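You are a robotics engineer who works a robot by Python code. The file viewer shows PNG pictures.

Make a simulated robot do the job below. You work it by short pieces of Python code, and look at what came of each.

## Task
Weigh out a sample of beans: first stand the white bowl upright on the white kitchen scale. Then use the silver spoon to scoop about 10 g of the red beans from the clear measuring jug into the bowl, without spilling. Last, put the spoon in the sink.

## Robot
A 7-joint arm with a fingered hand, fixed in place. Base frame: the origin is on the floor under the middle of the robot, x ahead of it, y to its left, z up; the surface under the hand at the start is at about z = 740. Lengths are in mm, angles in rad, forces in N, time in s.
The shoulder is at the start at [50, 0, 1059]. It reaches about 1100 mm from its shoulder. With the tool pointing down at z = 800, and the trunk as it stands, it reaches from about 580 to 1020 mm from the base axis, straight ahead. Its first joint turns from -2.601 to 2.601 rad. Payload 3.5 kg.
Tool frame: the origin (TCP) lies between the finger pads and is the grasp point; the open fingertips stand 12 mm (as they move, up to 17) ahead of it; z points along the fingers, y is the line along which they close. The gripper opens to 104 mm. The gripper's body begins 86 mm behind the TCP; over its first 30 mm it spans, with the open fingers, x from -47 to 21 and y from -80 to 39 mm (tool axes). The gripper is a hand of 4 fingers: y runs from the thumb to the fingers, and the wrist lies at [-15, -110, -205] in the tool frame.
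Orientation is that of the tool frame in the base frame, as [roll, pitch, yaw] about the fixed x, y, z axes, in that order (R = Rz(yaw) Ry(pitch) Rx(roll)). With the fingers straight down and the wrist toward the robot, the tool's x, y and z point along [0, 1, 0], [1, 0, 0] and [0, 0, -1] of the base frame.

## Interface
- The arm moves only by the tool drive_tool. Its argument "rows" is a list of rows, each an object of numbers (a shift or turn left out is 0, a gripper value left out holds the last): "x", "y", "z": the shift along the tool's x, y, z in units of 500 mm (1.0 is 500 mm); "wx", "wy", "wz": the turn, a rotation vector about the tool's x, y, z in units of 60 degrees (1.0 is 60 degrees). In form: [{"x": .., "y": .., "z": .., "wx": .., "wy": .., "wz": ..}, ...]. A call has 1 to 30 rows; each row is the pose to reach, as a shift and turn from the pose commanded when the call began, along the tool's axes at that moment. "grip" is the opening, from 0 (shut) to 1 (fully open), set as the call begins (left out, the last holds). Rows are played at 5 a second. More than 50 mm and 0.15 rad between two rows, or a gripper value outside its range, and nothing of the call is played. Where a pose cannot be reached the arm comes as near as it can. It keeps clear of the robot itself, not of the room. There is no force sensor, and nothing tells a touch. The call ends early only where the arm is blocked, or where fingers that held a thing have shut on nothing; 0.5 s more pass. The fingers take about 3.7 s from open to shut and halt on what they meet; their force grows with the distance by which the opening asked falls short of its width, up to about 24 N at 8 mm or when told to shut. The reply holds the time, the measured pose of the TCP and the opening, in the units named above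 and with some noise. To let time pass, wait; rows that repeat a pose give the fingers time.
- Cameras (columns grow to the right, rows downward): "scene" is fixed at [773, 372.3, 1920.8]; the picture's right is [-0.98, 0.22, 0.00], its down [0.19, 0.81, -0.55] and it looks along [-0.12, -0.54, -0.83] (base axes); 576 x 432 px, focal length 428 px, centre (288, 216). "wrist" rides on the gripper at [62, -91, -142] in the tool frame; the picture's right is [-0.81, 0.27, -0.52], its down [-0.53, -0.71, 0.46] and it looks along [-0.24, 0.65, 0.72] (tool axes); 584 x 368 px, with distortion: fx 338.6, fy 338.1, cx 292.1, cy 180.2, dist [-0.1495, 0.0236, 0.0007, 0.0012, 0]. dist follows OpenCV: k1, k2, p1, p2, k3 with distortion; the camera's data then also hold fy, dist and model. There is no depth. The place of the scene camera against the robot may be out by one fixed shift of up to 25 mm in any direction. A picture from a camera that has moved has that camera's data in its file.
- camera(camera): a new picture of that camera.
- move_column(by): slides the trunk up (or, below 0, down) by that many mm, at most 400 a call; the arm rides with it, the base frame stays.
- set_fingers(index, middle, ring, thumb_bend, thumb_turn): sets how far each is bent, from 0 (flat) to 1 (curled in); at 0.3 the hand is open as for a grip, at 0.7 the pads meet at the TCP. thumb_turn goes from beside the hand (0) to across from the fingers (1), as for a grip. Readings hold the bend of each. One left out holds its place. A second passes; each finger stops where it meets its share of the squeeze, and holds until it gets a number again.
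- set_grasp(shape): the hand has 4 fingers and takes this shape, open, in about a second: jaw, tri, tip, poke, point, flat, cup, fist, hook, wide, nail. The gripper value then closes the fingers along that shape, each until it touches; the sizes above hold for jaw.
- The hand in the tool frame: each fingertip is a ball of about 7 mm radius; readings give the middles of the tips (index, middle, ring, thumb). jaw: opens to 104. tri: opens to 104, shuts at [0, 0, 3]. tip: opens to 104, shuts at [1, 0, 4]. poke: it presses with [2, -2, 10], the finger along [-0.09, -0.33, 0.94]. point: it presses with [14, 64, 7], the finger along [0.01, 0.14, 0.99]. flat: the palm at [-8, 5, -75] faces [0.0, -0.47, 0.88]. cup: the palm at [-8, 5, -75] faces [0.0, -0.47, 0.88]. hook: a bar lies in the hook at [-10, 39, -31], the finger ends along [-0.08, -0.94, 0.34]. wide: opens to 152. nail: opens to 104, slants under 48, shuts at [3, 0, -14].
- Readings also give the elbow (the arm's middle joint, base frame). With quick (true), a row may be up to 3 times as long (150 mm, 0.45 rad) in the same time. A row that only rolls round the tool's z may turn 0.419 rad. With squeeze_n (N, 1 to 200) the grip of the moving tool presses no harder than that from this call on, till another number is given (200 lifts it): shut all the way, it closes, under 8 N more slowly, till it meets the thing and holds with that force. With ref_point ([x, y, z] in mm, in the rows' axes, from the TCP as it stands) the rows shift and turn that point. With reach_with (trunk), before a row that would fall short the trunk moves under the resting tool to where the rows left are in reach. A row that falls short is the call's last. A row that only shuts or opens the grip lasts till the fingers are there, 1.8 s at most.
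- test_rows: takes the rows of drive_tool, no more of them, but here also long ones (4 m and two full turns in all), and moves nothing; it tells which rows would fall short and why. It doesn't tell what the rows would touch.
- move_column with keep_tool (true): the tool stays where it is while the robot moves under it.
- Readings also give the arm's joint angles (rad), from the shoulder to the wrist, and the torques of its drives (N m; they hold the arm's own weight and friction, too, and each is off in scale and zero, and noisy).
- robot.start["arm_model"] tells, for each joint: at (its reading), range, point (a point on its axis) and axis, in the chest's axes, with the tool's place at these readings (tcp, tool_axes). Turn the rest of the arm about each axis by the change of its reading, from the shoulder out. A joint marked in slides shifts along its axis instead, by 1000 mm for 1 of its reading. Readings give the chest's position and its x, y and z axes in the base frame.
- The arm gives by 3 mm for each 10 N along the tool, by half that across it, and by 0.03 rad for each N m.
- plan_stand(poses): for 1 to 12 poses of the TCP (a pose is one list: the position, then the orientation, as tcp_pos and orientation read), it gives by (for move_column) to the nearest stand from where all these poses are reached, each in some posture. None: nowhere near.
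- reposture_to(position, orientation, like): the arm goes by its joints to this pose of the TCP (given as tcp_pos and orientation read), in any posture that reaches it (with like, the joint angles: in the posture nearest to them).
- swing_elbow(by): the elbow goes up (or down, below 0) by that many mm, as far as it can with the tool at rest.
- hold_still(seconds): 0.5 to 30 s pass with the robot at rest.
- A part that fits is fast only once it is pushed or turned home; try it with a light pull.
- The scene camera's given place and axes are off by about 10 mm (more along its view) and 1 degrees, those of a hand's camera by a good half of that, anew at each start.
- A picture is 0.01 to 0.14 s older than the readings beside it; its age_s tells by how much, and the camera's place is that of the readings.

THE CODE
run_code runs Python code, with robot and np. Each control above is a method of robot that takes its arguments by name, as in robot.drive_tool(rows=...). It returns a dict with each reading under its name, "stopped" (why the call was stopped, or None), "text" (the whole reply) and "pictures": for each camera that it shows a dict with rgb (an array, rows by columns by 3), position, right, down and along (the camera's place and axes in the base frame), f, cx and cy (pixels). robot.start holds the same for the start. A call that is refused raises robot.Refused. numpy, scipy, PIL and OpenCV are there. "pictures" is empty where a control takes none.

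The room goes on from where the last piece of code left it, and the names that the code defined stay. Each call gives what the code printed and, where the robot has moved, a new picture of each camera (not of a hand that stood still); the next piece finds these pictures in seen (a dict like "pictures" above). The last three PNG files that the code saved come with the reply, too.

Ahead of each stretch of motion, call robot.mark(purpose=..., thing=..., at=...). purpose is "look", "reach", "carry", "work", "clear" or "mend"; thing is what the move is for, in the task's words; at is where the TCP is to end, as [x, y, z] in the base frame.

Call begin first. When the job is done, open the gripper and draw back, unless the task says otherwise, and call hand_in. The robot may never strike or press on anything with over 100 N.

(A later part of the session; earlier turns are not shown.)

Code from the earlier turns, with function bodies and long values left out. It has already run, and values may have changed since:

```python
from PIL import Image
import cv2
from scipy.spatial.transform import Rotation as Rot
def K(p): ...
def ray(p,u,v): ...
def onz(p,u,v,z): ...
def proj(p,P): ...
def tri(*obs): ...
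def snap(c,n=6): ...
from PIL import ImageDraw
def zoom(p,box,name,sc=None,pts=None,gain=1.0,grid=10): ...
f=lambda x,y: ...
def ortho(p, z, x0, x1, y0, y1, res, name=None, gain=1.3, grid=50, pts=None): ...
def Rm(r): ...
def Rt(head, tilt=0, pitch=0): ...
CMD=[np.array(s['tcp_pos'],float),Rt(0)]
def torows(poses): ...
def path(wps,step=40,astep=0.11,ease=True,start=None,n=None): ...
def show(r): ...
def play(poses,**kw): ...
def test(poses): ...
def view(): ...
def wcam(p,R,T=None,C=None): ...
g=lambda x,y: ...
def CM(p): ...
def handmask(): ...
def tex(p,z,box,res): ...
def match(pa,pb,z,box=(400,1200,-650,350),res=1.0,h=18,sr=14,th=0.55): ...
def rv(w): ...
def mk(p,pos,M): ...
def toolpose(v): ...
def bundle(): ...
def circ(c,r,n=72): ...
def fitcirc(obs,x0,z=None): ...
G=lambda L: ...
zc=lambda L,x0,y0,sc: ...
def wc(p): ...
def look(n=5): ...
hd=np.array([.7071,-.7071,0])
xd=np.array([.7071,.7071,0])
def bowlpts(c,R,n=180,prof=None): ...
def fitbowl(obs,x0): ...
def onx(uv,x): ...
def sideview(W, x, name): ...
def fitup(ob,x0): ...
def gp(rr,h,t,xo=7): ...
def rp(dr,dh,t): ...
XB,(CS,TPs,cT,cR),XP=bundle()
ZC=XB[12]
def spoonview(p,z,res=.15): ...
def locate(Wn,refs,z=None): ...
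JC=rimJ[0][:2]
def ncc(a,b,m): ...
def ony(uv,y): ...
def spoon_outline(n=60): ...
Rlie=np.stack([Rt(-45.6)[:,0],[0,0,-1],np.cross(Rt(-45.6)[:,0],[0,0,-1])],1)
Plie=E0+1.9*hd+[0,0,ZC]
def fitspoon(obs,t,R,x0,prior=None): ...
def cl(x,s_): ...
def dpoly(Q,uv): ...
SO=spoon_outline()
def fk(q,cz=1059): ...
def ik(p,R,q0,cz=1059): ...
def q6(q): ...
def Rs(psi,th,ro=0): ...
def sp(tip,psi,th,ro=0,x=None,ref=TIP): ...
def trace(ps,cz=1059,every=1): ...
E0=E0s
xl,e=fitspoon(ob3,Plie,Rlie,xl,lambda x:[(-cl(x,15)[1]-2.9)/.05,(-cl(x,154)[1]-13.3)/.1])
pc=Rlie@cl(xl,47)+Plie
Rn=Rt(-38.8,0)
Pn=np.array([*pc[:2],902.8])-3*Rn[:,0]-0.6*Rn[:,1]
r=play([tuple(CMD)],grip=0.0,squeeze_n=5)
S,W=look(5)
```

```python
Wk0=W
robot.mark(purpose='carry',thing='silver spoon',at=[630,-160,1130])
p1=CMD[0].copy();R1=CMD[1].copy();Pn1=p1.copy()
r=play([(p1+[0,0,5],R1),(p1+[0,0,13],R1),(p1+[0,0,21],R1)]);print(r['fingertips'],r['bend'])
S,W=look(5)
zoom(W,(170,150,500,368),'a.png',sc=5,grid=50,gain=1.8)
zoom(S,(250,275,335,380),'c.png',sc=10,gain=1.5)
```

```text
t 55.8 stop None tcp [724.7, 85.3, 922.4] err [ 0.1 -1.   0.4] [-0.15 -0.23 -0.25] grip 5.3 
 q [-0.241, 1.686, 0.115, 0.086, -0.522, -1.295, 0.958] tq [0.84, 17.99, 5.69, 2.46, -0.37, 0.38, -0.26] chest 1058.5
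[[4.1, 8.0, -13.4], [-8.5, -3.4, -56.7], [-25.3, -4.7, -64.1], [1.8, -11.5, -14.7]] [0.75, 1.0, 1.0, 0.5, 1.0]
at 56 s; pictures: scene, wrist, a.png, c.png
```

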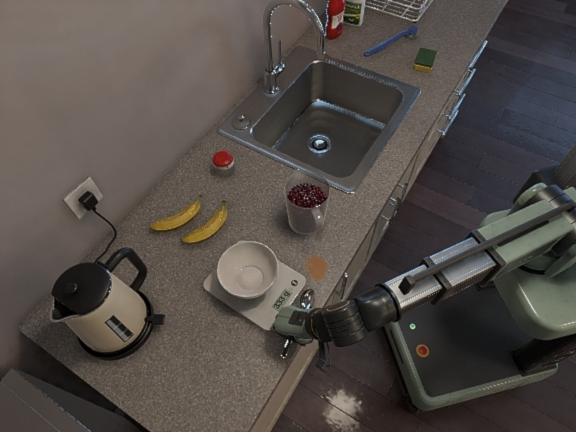

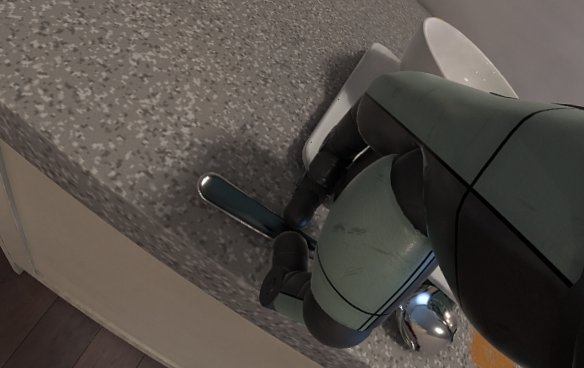

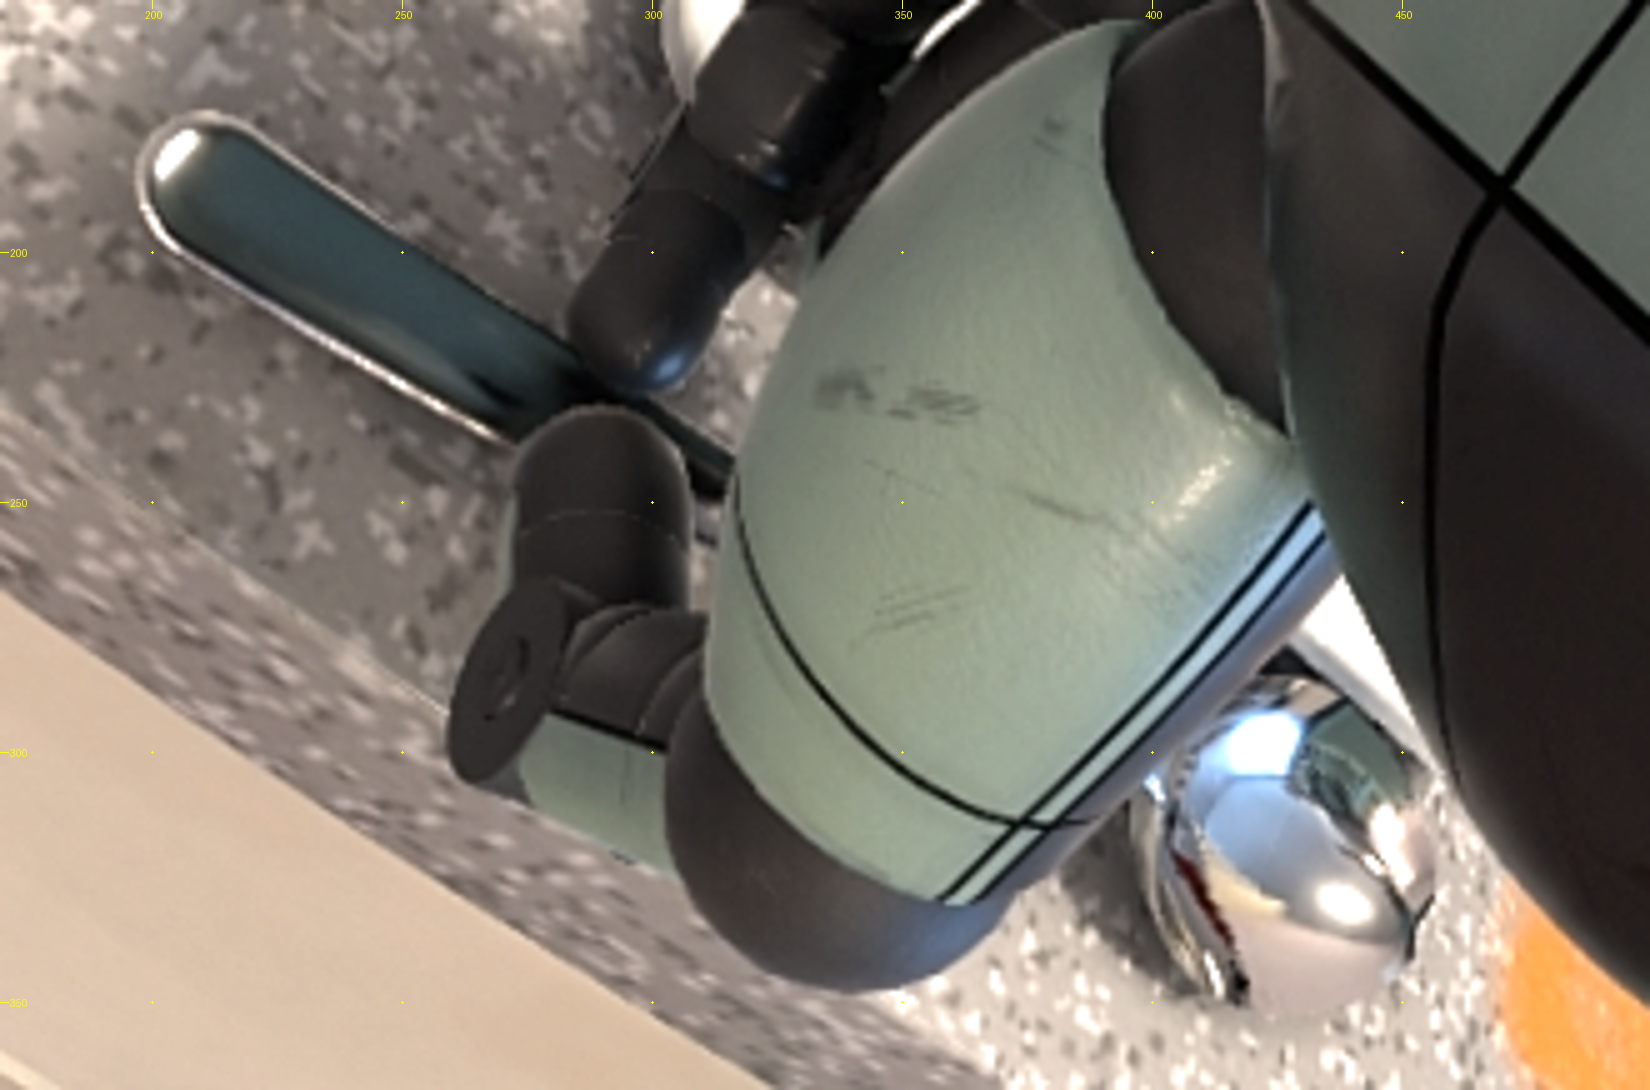

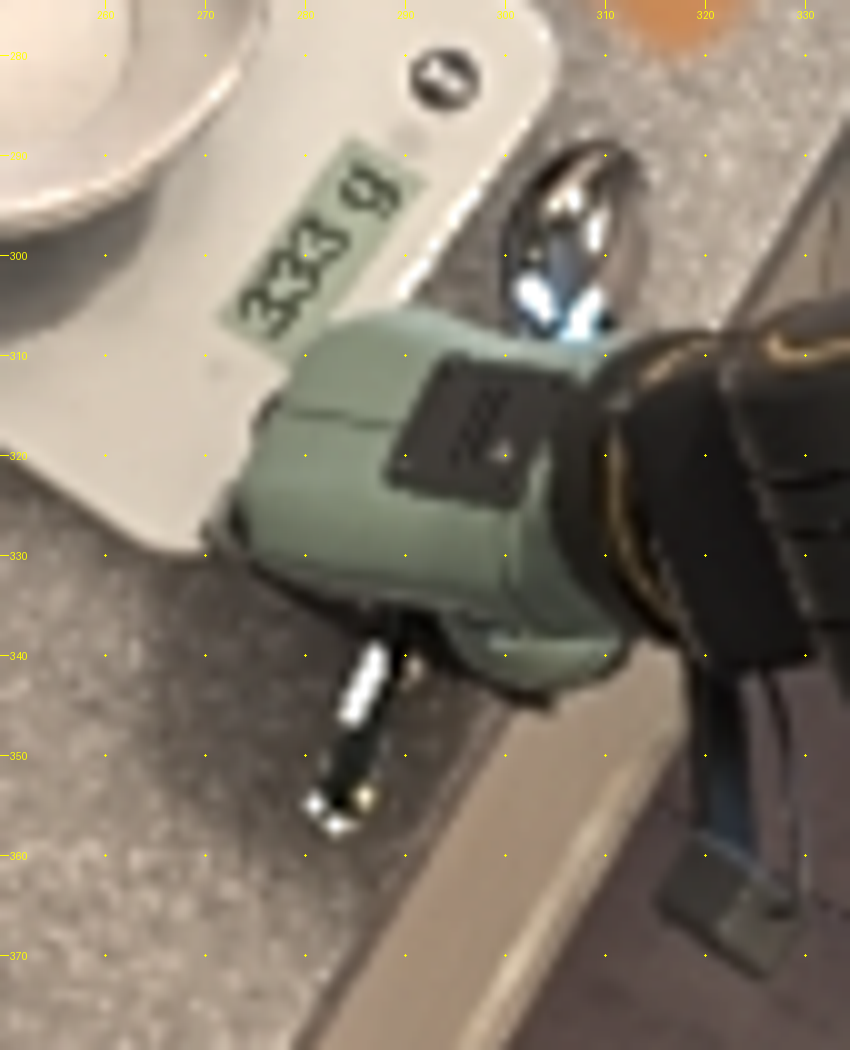

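```python
def sw(s_,w_,z=0): return E0-s_*xd+w_*hd+[0,0,z]
def tosw(p): p=np.asarray(p);return np.stack([-(p-E0)@xd,(p-E0)@hd],-1)
def swview(p,z,s0,s1,w0,w1,res,pts=None,gain=1.4,gs=20):
    Sg,Wg=np.meshgrid(np.arange(s0,s1,res),np.arange(w1,w0,-res))
    uv=proj(p,E0+[0,0,z]-Sg.ravel()[:,None]*xd+Wg.ravel()[:,None]*hd).astype('f4')
    a=cv2.remap(p['rgb'],uv[:,0].reshape(Sg.shape),uv[:,1].reshape(Sg.shape),cv2.INTER_CUBIC)
    im=Image.fromarray(np.clip(a*gain,0,255).astype('u1'));d=ImageDraw.Draw(im)
    for s_ in range(s0,s1,gs):
        d.text(((s_-s0)/res,2),str(s_),fill='yellow')
        for w_ in range(w0,w1,10):
            U=(s_-s0)/res;Vv=(w1-w_)/res;d.ellipse([U-1,Vv-1,U+1,Vv+1],fill='red' if w_==0 else 'yellow')
    if pts is not None:
        for a,b in tosw(pts): U=(a-s0)/res;Vv=(w1-b)/res;d.ellipse([U-1,Vv-1,U+1,Vv+1],fill='lime')
    return np.array(im)
Image.fromarray(np.vstack([swview(CS[k],ZC,-200,100,-40,10,.2) for k in(3,4,6,'s')])).save('a.png')
ob=[(W,zc([(135,185),(205,110),(300,162),(400,232),(520,315),(170,250),(300,332),(480,435),(1130,820),(1160,935),(1230,1005),(1310,1018),(1400,975),(1440,860),(1400,740),(1290,672)],170,150,5)),
    (S,zc([(600,138),(530,180),(500,270),(648,230),(325,835)],250,275,10))]
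Q=W['R'].T@Rlie@rv(xl[3:]);x0=np.r_[50,0,-15,np.degrees(Rot.from_matrix(rv([0,9,0])@Q).as_rotvec())]
xn,e=fitspoon(ob,W['t'],W['R'],x0,lambda x:[(cl(x,47)[1]+1.5)/.2]);print(xn,e)
for s_ in(0,47,154,188):print(s_,cl(xn,s_),W['R']@cl(xn,s_)+W['t'])
print('normal',-rv(xn[3:])[:,1])
pin=np.array([3,-1.5,-12.])
def pz(s_,w_,psi,z):
    R=Rt(psi+90,0);p=sw(s_,w_)-R@pin;p[2]=z;return p,R
drag=path([pz(-35,8,-132,917),pz(-100,5,-120,916),pz(-110,0,-85,916),pz(-98,-10,-45,916),pz(-78,-30,3,916)],step=22,astep=.105)
PP=np.array([(SO@rv(xn[3:]).T+xn[:3])@R.T+p for p,R in drag])
Image.fromarray(swview(S,920,-280,220,-80,220,.35,pts=PP[::2,::3].reshape(-1,3))).save('b.png')
print(len(drag));trace(drag,every=4);test(drag)
```

```text
[ 53.849  -2.57  -13.7    62.851   4.625  -6.997] 1.0985760757339496
0 [ 53.544  -3.562 -15.64 ] [755.19  129.25  937.761]
47 [  6.779  -1.513 -11.129] [727.613  91.403 933.451]
154 [-100.563    0.299   -6.442] [662.063   6.356 929.223]
188 [-134.219    2.345   -2.075] [642.66  -21.243 925.002]
normal [-0.139 -0.451 -0.882]
29
[[730.62  90.96 921.29  -0.25   1.68   0.21  -0.53  -1.3    0.98]
 [791.88 146.25 916.67  -0.31   1.66   0.28  -0.55  -1.31   1.04]
 [827.74 188.03 916.    -0.31   1.66   0.3   -0.42  -1.16   0.73]
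 [830.53 193.88 916.    -0.25   1.66   0.29  -0.13  -1.03   0.22]
 [824.7  194.14 916.    -0.19   1.66   0.3    0.2   -1.04  -0.33]
 [813.63 194.44 916.    -0.14   1.66   0.31   0.46  -1.19  -0.82]
 [800.29 195.64 916.    -0.11   1.65   0.34   0.6   -1.41  -1.21]
 [787.86 197.02 916.    -0.11   1.65   0.37   0.64  -1.6   -1.47]]
maxstep [0.02 0.01 0.02 0.08 0.06 0.14]
every row is in reach
fingertips at the last pose, as now bent (base frame): [[784.0, 204.0, 931.0], [797.0, 194.0, 974.0], [814.0, 193.0, 981.0], [787.0, 185.0, 932.0]]
at 56 s; pictures: scene, wrist, a.png, b.png
```

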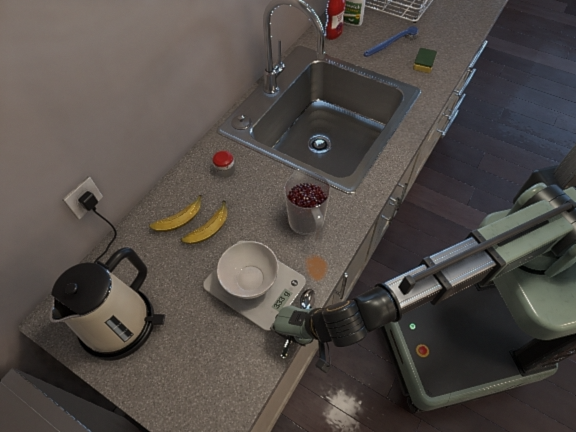

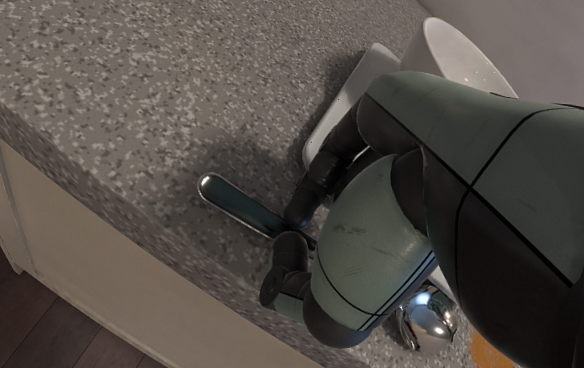

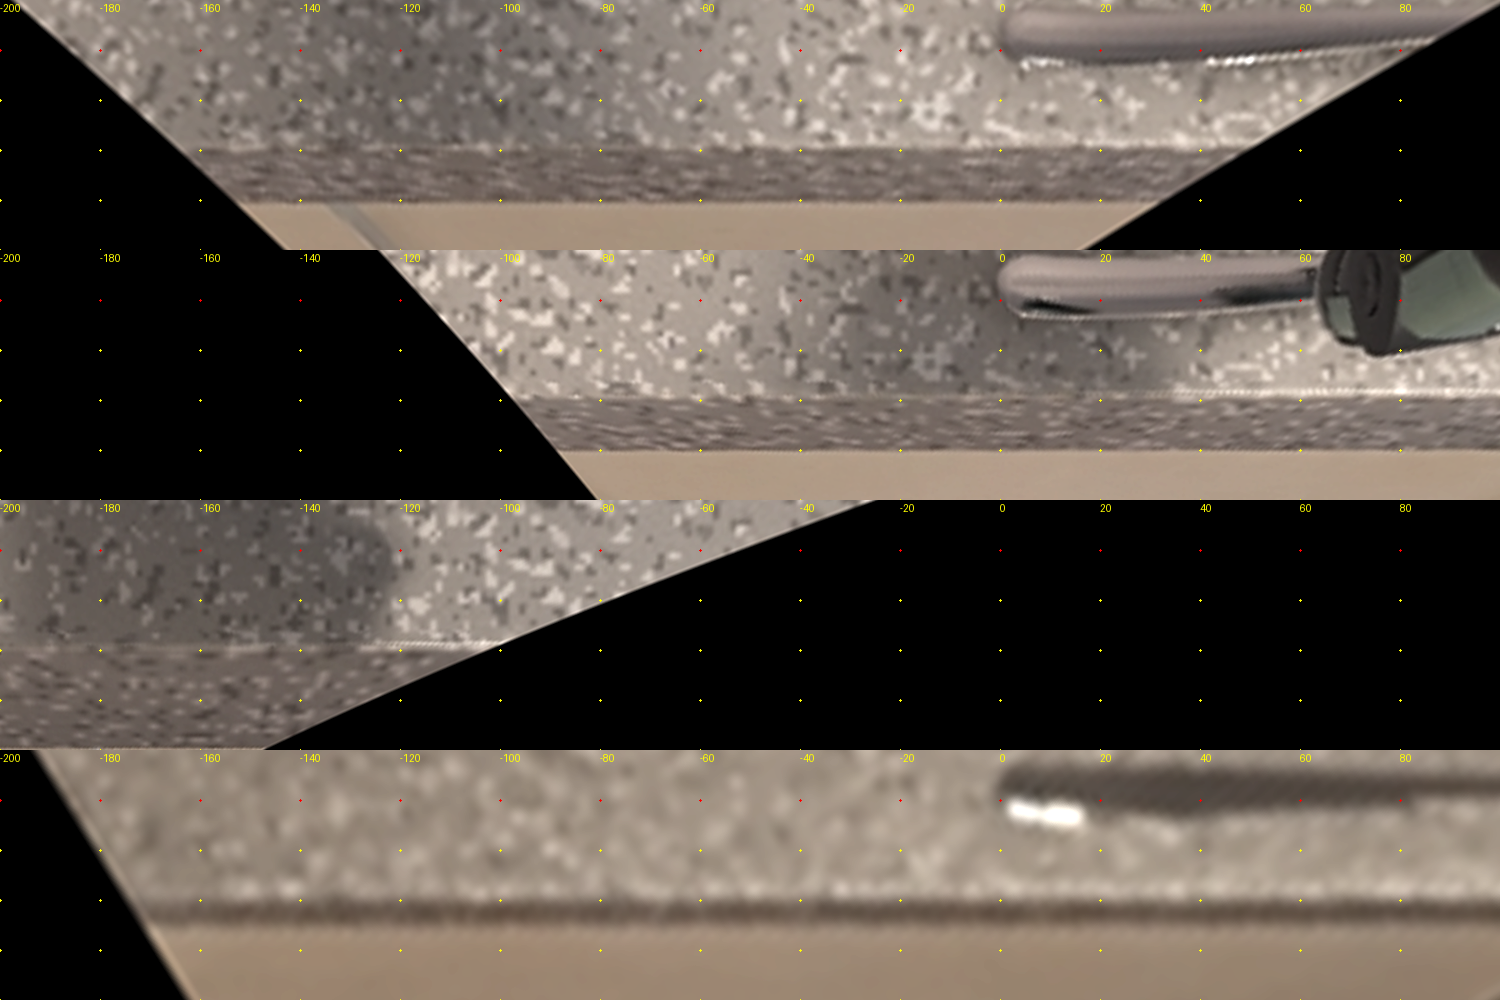

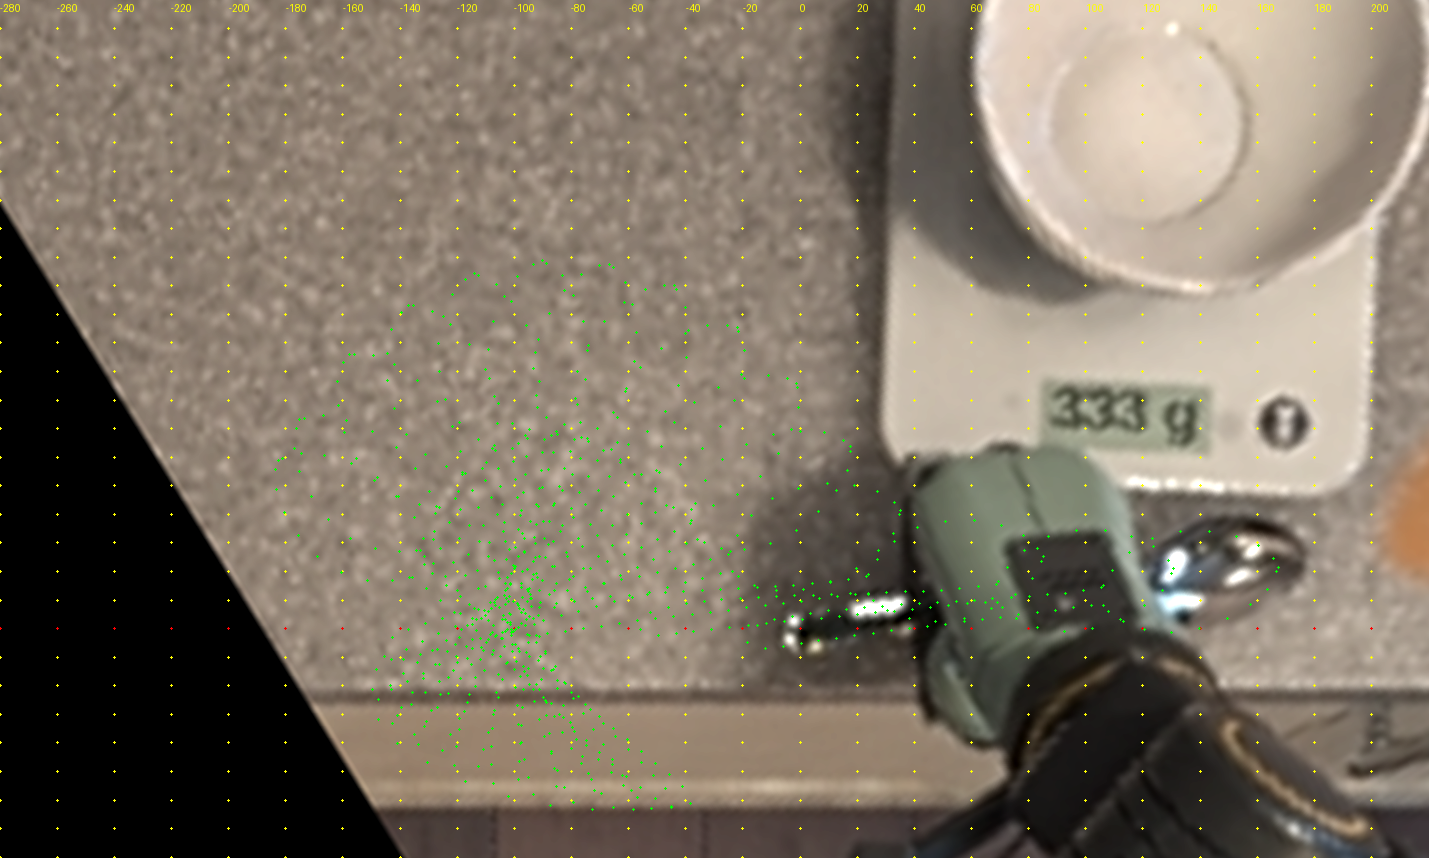

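```python
robot.mark(purpose='mend',thing='silver spoon',at=drag[-1][0].tolist())
ps=path([pz(-35,8,-132,917),pz(-100,5,-121,915),pz(-110,3,-85,914),pz(-100,-2,-45,914)],step=22,astep=.105)
r=play(ps);print(r['fingertips'],r['bend'])
S,W=look(4)
P=(SO[::2]@rv(xn[3:]).T+xn[:3])@W['R'].T+W['t']
zoom(W,(170,150,500,368),'a.png',sc=5,grid=50,gain=1.5,pts=proj(W,P))
Image.fromarray(swview(S,920,-280,120,-80,220,.35,pts=P)).save('b.png')
```

```text
t 60.3 stop None tcp [824.0, 189.5, 915.7] err [ 0.5 -0.6  1.7] [-0.15 -0.29  0.18] grip 5.2 
 q [-0.141, 1.658, 0.171, 0.145, 0.407, -1.145, -0.716] tq [0.97, 21.19, 4.84, 1.92, 0.66, 0.45, -0.24] chest 1058.5
[[4.1, 8.0, -13.4], [-8.5, -3.4, -56.7], [-25.3, -4.7, -64.1], [1.6, -12.5, -15.3]] [0.75, 1.0, 1.0, 0.5, 1.0]
at 60 s; pictures: scene, wrist, a.png, b.png
```

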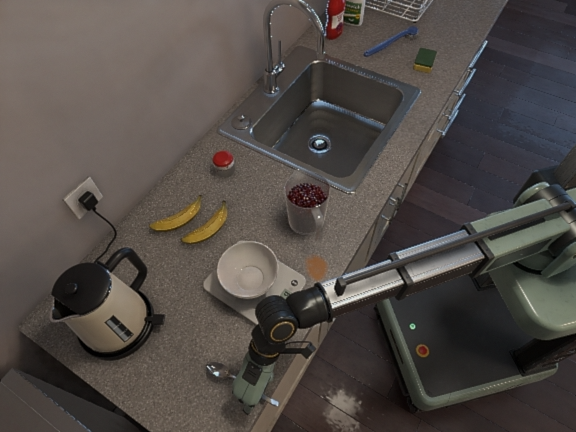

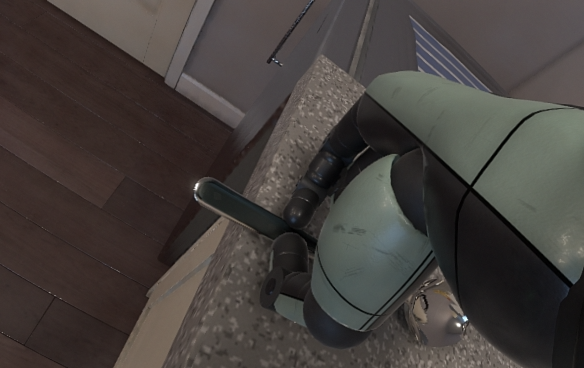

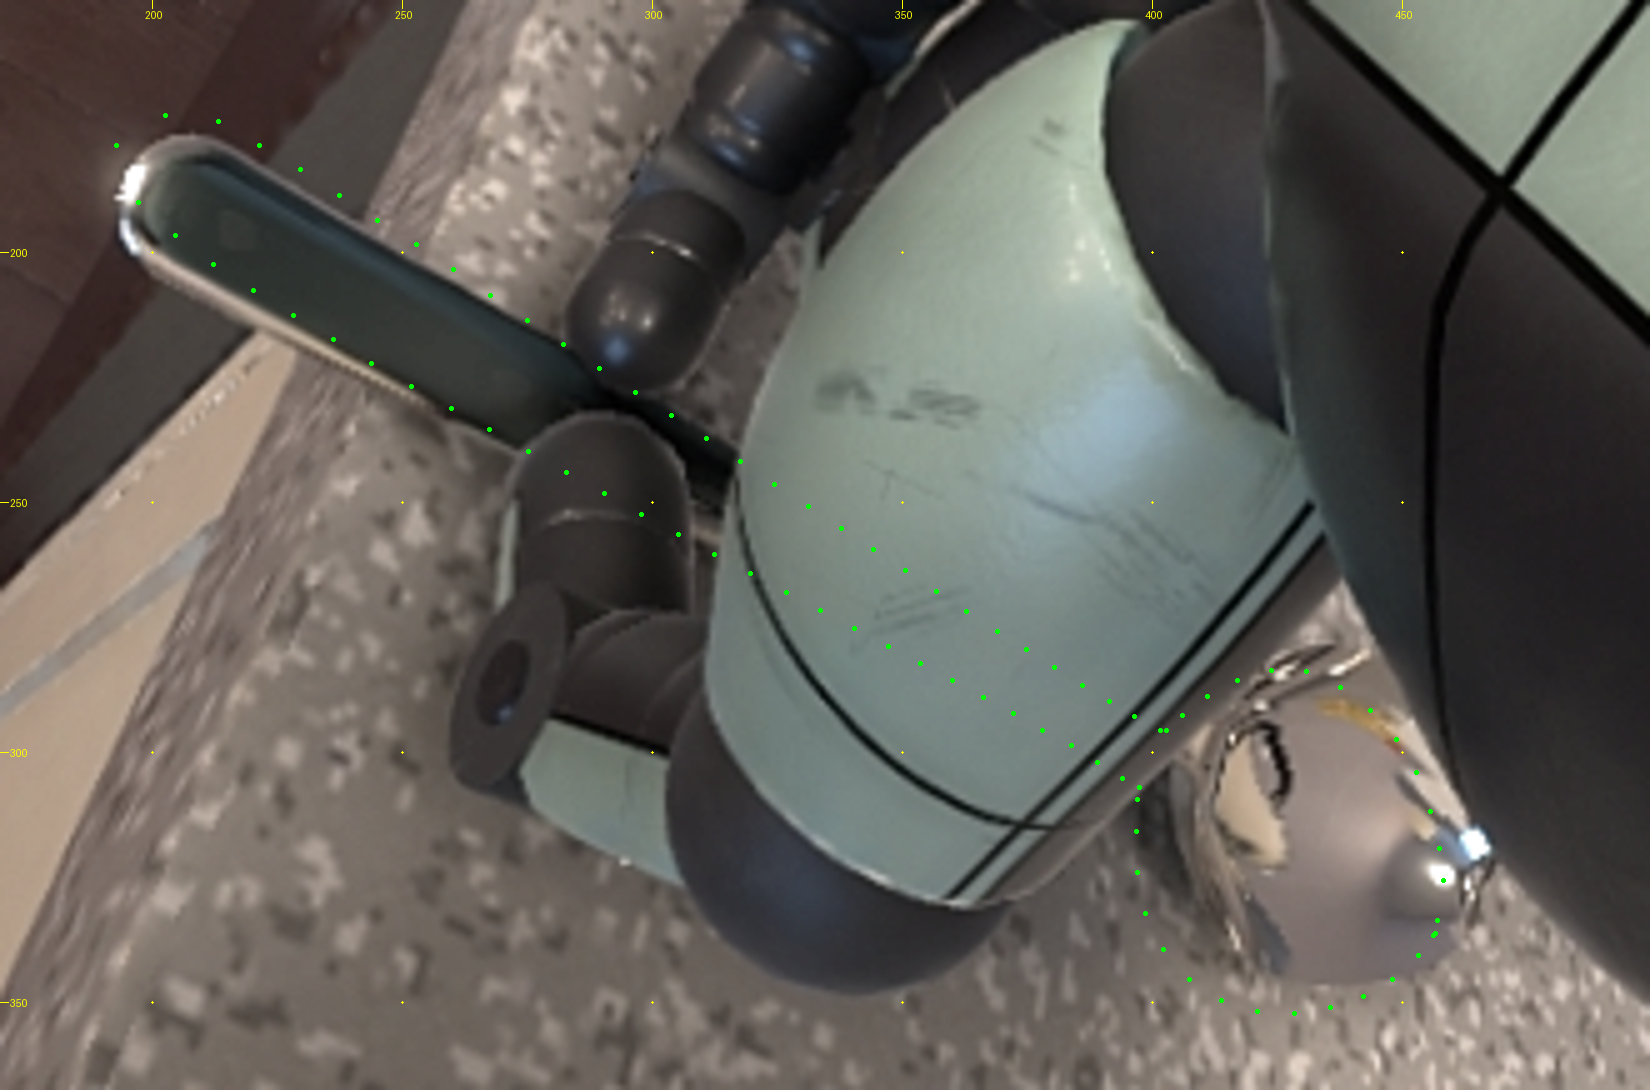

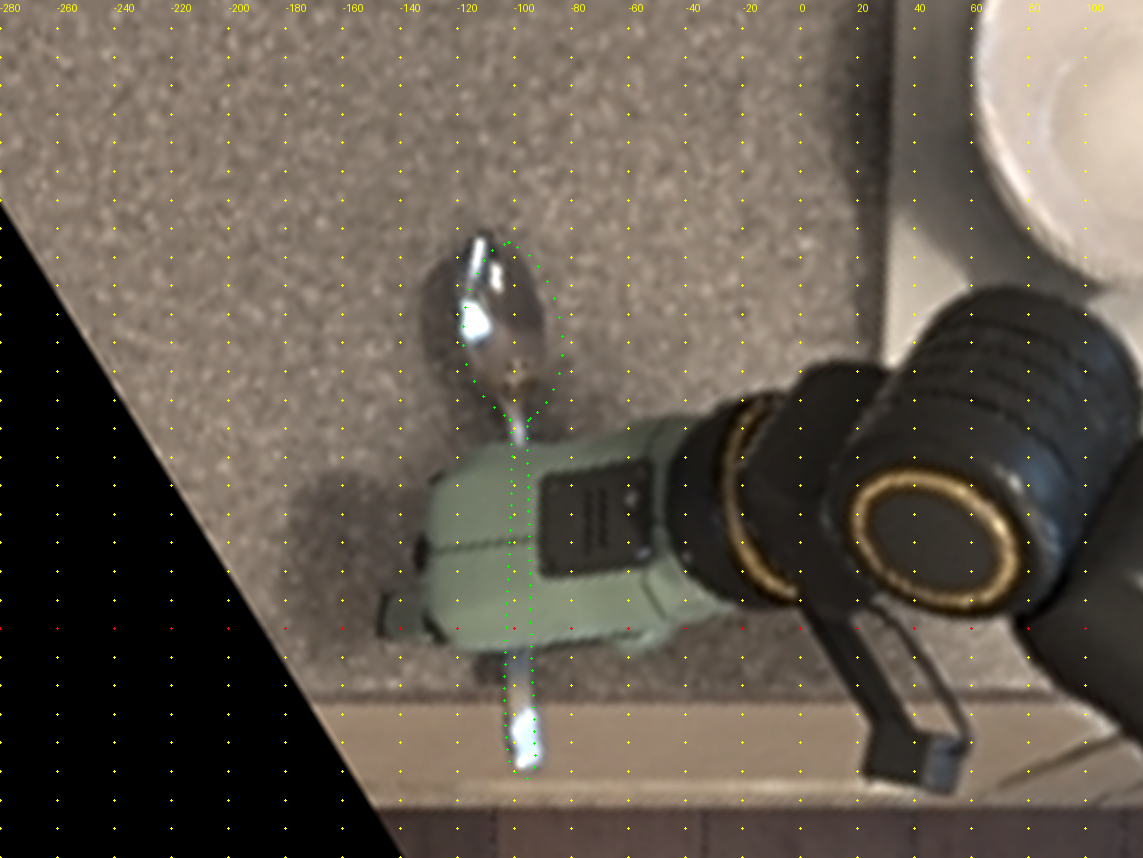

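```python
xf=np.array([22,-1,3,0,0,0.])   # planned spoon pose in the tool for the grip on the flats
G47=np.array([-47,-3.8,0])
for psi in(-10,-5,0,5):
    q=q6(r['joint angles']);cur=CMD
    for w in[pz(-80,-30,psi-4,960),sp(sw(-80,-30,911),psi,-2,0,xf,G47)]:
        for p,R in path([w],start=cur,astep=.3,step=100): q=ik(p,R,q)
        cur=w
    print(psi,w[0],q)
    test([pz(-80,-30,psi-4,960),w])
qg=q.copy();wg=w
for cz in(1059,1180):
  for psi in(0,20,40):
    print('cz',cz,'psi',psi);q=qg.copy();cur=wg;d=np.array([np.cos(np.radians(psi)),np.sin(np.radians(psi))])
    for th,tip in[(0,[800,0,1100]),(50,[*JC,1080]),(60,[*(JC-15*d),1015]),(55,[*JC,990]),(30,[*(JC+45*d),1005]),(0,[*(JC+30*d),1085]),(0,[*(np.array([790,-83])+30*d),1030]),(65,[790,-83,960])]:
        w=sp(tip,psi,th,0,xf)
        for p,R in path([w],start=cur,astep=.3,step=100): q=ik(p,R,q,cz)
        cur=w;print('  ',th,w[0].round(),q.round(2))
```

```text
-10 [762.436 204.045 905.33 ] [-0.489  1.521  0.46  -0.799 -2.032 -1.067]
would fall short: row 2 (row 2: the arm would meet the robot's body; short by 23.0 mm and 0.611 rad; no clear posture reaches the last pose from here; with reach_with the robot looks for a place from which the rows are in reach)
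fingertips at the last pose, as now bent (base frame): [[762.0, 218.0, 898.0], [782.0, 258.0, 910.0], [798.0, 262.0, 912.0], [763.0, 218.0, 918.0]]
-5 [761.894 201.933 905.33 ] [-0.501  1.52   0.445 -0.827 -1.976 -1.124]
would fall short: row 2 (row 2: the arm would meet the robot's body; short by 32.0 mm and 0.838 rad; no clear posture reaches the last pose from here; it does with the tool turned by [0.349, -0.035, 0.384] rad about the base axes; with reach_with the robot looks for a place from which the rows are in reach)
fingertips at the last pose, as now bent (base frame): [[760.0, 215.0, 898.0], [776.0, 257.0, 910.0], [793.0, 263.0, 912.0], [761.0, 216.0, 918.0]]
0 [761.538 199.781 905.33 ] [-0.511  1.519  0.429 -0.851 -1.918 -1.178]
would fall short: row 2 (row 2: the arm would meet the robot's body; short by 41.0 mm and 1.082 rad; no clear posture reaches the last pose from here; it does with the tool turned by [0.349, 0.0, 0.384] rad about the base axes; with reach_with the robot looks for a place from which the rows are in reach)
fingertips at the last pose, as now bent (base frame): [[758.0, 213.0, 898.0], [771.0, 256.0, 910.0], [787.0, 263.0, 912.0], [760.0, 214.0, 918.0]]
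5 [761.371 197.607 905.33 ] [-0.52   1.518  0.412 -0.871 -1.858 -1.231]
would fall short: row 2 (row 2: the arm would meet the robot's body; short by 53.0 mm and 1.396 rad; no clear posture reaches the last pose from here; it does with the tool turned by [0.349, 0.035, 0.384] rad about the base axes; with reach_with the robot looks for a place from which the rows are in reach)
fingertips at the last pose, as now bent (base frame): [[757.0, 210.0, 898.0], [766.0, 254.0, 910.0], [781.0, 263.0, 912.0], [758.0, 212.0, 918.0]]
cz 1059 psi 0
   0 [ 634.    3. 1085.] [-0.33  1.78  0.25 -0.96 -1.96 -1.54]
   50 [ 485. -233. 1198.] [ 0.05  1.93  0.17 -1.31 -2.13 -2.74]
   60 [ 492. -233. 1151.] [ 0.05  1.81  0.16 -1.36 -2.14 -2.8 ]
   55 [ 496. -233. 1118.] [ 0.05  1.77  0.16 -1.28 -2.11 -2.66]
   30 [ 497. -233. 1075.] [ 0.05  1.77  0.13 -1.06 -1.93 -2.21]
   0 [ 467. -233. 1070.] [ 0.06  1.84  0.05 -0.93 -1.68 -1.83]
   0 [ 654.  -80. 1015.] [-0.2   1.68  0.23 -0.93 -1.79 -1.53]
   65 [ 707.  -80. 1104.] [-0.16  1.67  0.38 -1.31 -2.33 -2.68]
cz 1059 psi 20
   0 [ 643.  -54. 1085.] [-0.26  1.81  0.17 -0.92 -1.65 -1.82]
   50 [ 491. -273. 1198.] [ 0.11  1.98  0.1  -1.23 -1.78 -2.9 ]
   60 [ 498. -271. 1151.] [ 0.09  1.85  0.09 -1.31 -1.78 -2.93]
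   55 [ 501. -269. 1118.] [ 0.09  1.8   0.09 -1.25 -1.75 -2.81]
   30 [ 502. -269. 1075.] [ 0.12  1.8   0.06 -1.01 -1.6  -2.45]
   0 [ 474. -279. 1070.] [ 0.22  1.88 -0.   -0.76 -1.34 -2.17]
   0 [ 661. -127. 1015.] [-0.13  1.69  0.16 -0.9  -1.47 -1.8 ]
   65 [ 711. -109. 1104.] [-0.17  1.68  0.3  -1.34 -2.01 -2.79]
cz 1059 psi 40
   0 [ 671. -104. 1085.] [-0.12  1.84  0.12 -0.77 -1.31 -2.14]
   50 [ 511. -309. 1198.] [ 0.23  2.02  0.06 -1.03 -1.41 -3.12]
   60 [ 516. -304. 1151.] [ 0.19  1.88  0.04 -1.18 -1.38 -3.1 ]
   55 [ 519. -302. 1118.] [ 0.2   1.83  0.03 -1.13 -1.35 -3.  ]
   30 [ 520. -301. 1075.] [ 0.25  1.82  0.02 -0.85 -1.23 -2.75]
   0 [ 497. -321. 1070.] [ 0.44  1.9  -0.02 -0.39 -1.05 -2.67]
   0 [ 684. -168. 1015.] [ 0.    1.7   0.12 -0.74 -1.12 -2.14]
   65 [ 724. -134. 1104.] [-0.15  1.69  0.23 -1.32 -1.65 -2.89]
cz 1180 psi 0
   0 [ 634.    3. 1085.] [-0.33  1.6   0.23 -0.9  -1.85 -1.38]
   50 [ 485. -233. 1198.] [ 0.05  1.72  0.14 -1.2  -2.06 -2.5 ]
   60 [ 492. -233. 1151.] [ 0.05  1.6   0.15 -1.23 -2.08 -2.56]
   55 [ 496. -233. 1118.] [ 0.05  1.55  0.15 -1.16 -2.03 -2.42]
   30 [ 497. -233. 1075.] [ 0.05  1.54  0.12 -0.99 -1.81 -2.  ]
   0 [ 467. -233. 1070.] [ 0.06  1.57  0.03 -0.92 -1.52 -1.61]
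   0 [ 654.  -80. 1015.] [-0.2   1.48  0.23 -0.91 -1.68 -1.38]
   65 [ 707.  -80. 1104.] [-0.16  1.52  0.37 -1.18 -2.28 -2.48]
cz 1180 psi 20
   0 [ 643.  -54. 1085.] [-0.26  1.6   0.16 -0.92 -1.52 -1.65]
   50 [ 491. -273. 1198.] [ 0.1   1.74  0.07 -1.19 -1.7  -2.68]
   60 [ 498. -271. 1151.] [ 0.09  1.6   0.08 -1.27 -1.71 -2.69]
   55 [ 501. -269. 1118.] [ 0.09  1.55  0.08 -1.21 -1.67 -2.57]
   30 [ 502. -269. 1075.] [ 0.12  1.53  0.05 -1.02 -1.46 -2.22]
   0 [ 474. -279. 1070.] [ 0.22  1.57 -0.02 -0.84 -1.13 -1.94]
   0 [ 661. -127. 1015.] [-0.13  1.47  0.16 -0.93 -1.34 -1.63]
   65 [ 711. -109. 1104.] [-0.17  1.51  0.3  -1.26 -1.96 -2.61]
cz 1180 psi 40
   0 [ 671. -104. 1085.] [-0.12  1.6   0.1  -0.83 -1.14 -1.97]
   50 [ 511. -309. 1198.] [ 0.22  1.76  0.02 -1.09 -1.29 -2.89]
   60 [ 516. -304. 1151.] [ 0.19  1.6   0.02 -1.24 -1.28 -2.84]
   55 [ 519. -302. 1118.] [ 0.2   1.54  0.02 -1.21 -1.24 -2.73]
   30 [ 520. -301. 1075.] [ 0.25  1.53  0.   -0.96 -1.05 -2.49]
   0 [ 497. -321. 1070.] [ 0.44  1.57 -0.04 -0.51 -0.76 -2.49]
   0 [ 684. -168. 1015.] [ 0.    1.47  0.12 -0.84 -0.96 -1.95]
   65 [ 724. -134. 1104.] [-0.15  1.5   0.23 -1.31 -1.6  -2.71]
at 60 s; pictures: scene, wrist
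```

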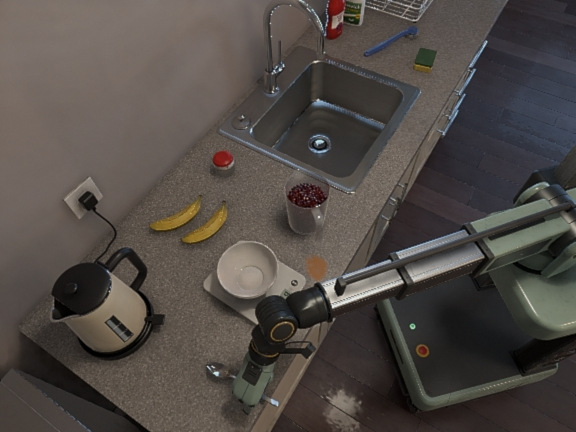

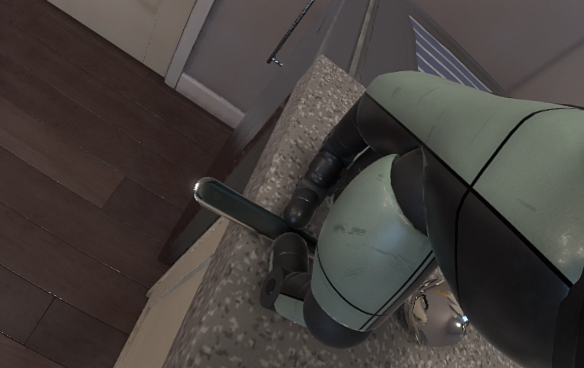

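```python
def pose6(w): return [*map(float,w[0]),*map(float,Rot.from_matrix(w[1]).as_euler('xyz'))]
def camgap(w,cz=1059):
    wr=w[0]+w[1]@[-15,-110,-205];c=w[0]+w[1]@[62,-91,-142];a=wr-[50,0,cz];a/=np.linalg.norm(a);d=c-wr
    return round(float(np.linalg.norm(d-min(0,d@a)*a)))
for psi in(0,6):
  for ro in(-30,-38,-45,-52):
    q=q6(r['joint angles']);cur=CMD
    w=sp(sw(-70,-30,911),psi,-2,ro,xf,G47)
    for p,R in path([w],start=cur,astep=.3,step=100): q=ik(p,R,q)
    print(psi,ro,'z',w[1][:,2].round(2),q.round(2),camgap(w),camgap(w,1200),robot.test_rows(rows=torows([pz(-80,-30,psi-4,960),w]))['text'][:70].split('\n')[0],'|',robot.plan_stand(poses=[pose6(w)])['text'][:60])
for psi in(30,40,110,130,150):
    d=np.array([np.cos(np.radians(psi)),np.sin(np.radians(psi))])
    ws=[sp(tip,psi,th,0,xf) for th,tip in[(50,[*JC,1080]),(60,[*(JC-15*d),1015]),(55,[*JC,990]),(30,[*(JC+45*d),1005]),(0,[*(JC+40*d),1085]),(0,[*(np.array([790,-83])+30*d),1030]),(65,[790,-83,960])]]
    print(psi,[camgap(w) for w in ws],[robot.plan_stand(poses=[pose6(w)])['text'][:25] for w in ws],robot.plan_stand(poses=[pose6(w) for w in ws])['text'])
```

```text
0 -30 z [ 0.02 -0.87 -0.5 ] [-0.42  1.63  0.38 -0.39 -1.76 -1.19] 47 62 would fall short: row 2 (row 2: the arm would meet the robot's body; s | by: 100.0
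0 -38 z [ 0.02 -0.79 -0.62] [-0.39  1.65  0.37 -0.26 -1.72 -1.21] 50 65 would fall short: row 2 (row 2: the arm would meet the robot's body; s | by: 100.0
0 -45 z [ 0.02 -0.71 -0.71] [-0.35  1.67  0.36 -0.14 -1.68 -1.23] 53 68 would fall short: row 2 (row 2: the arm would meet the robot's body; s | by: 100.0
0 -52 z [ 0.03 -0.62 -0.79] [-0.32  1.68  0.35 -0.03 -1.65 -1.25] 55 70 would fall short: row 2 (row 2: the arm would meet the robot's body; s | by: 100.0
6 -30 z [ 0.11 -0.86 -0.5 ] [-0.42  1.63  0.37 -0.4  -1.72 -1.29] 49 64 would fall short: row 2 (row 2: the arm would meet the robot's body; s | by: 100.0
6 -38 z [ 0.1  -0.78 -0.62] [-0.39  1.65  0.36 -0.26 -1.69 -1.31] 52 66 would fall short: row 2 (row 2: the arm would meet the robot's body; s | by: 100.0
6 -45 z [ 0.1  -0.7  -0.71] [-0.35  1.67  0.35 -0.14 -1.67 -1.33] 54 69 would fall short: row 2 (row 2: the arm would meet the robot's body; s | by: 100.0
6 -52 z [ 0.09 -0.61 -0.79] [-0.32  1.68  0.35 -0.02 -1.65 -1.36] 56 71 would fall short: row 2 (row 2: the arm would meet the robot's body; s | by: 100.0
30 [101, 101, 101, 101, 101, 91, 100] ['by: 0.0', 'by: 0.0', 'by: 0.0', 'by: 0.0', 'by: -100.0', 'by: 0.0', 'by: 0.0'] by: -100.0
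40 [101, 101, 101, 101, 101, 99, 101] ['by: 0.0', 'by: 0.0', 'by: 0.0', 'by: 0.0', 'by: -100.0', 'by: 0.0', 'by: 0.0'] by: -100.0
110 [101, 101, 101, 101, 101, 101, 101] ['by: 0.0', 'by: 0.0', 'by: 0.0', 'by: 0.0', 'by: 0.0', 'by: 0.0', 'by: 0.0'] by: 0.0
130 [101, 101, 101, 101, 101, 101, 101] ['by: 0.0', 'by: 0.0', 'by: 0.0', 'by: 0.0', 'by: 0.0', 'by: 0.0', 'by: 0.0'] by: 0.0
150 [101, 101, 101, 101, 101, 101, 101] ['by: 0.0', 'by: 0.0', 'by: 0.0', 'by: 0.0', 'by: 100.0', 'by: 0.0', 'by: 0.0'] by: 0.0
at 60 s; pictures: scene, wrist
```

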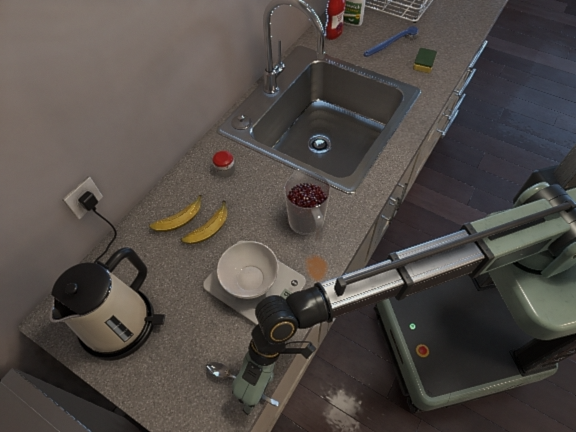

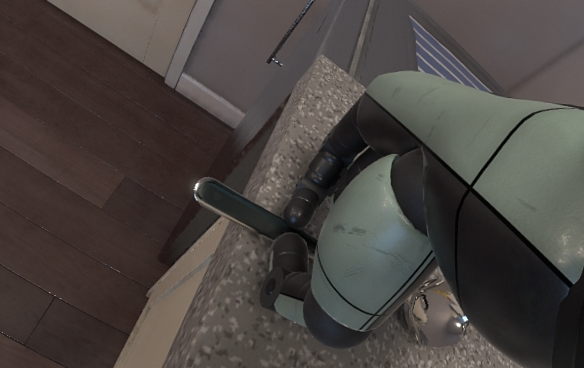

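```python
ps=path([pz(-82,-18,-22,912),pz(-62,-30,0,907),pz(-62,-30,0,903.6)],step=14,astep=.1)
test(ps)
robot.mark(purpose='mend',thing='silver spoon',at=ps[-1][0].tolist())
r=play(ps);print(r['fingertips'],r['bend'])
S,W=look(4)
P=(SO[::2]@rv(xn[3:]).T+xn[:3])@W['R'].T+W['t']
zoom(W,(170,150,500,368),'a.png',sc=5,grid=50,gain=1.5,pts=proj(W,[sw(a,-19.5,ZC) for a in range(-200,60,5)]))
Image.fromarray(swview(S,915,-220,60,-100,140,.25)).save('b.png')
```

```text
every row is in reach
fingertips at the last pose, as now bent (base frame): [[773.0, 193.0, 919.0], [786.0, 182.0, 962.0], [802.0, 180.0, 969.0], [775.0, 173.0, 920.0]]
t 62.9 stop None tcp [777.6, 184.8, 904.5] err [ 1.  -0.8  0.9] [ 0.09 -0.06  0.09] grip 5.2 
 q [-0.099, 1.641, 0.187, 0.161, 0.641, -1.566, -1.449] tq [0.56, 21.09, 3.97, 1.19, 0.79, -0.08, -0.2] chest 1058.5
[[4.1, 8.0, -13.4], [-8.5, -3.4, -56.7], [-25.3, -4.7, -64.1], [2.9, -11.9, -14.6]] [0.75, 1.0, 1.0, 0.5, 1.0]
at 63 s; pictures: scene, wrist, a.png, b.png
```

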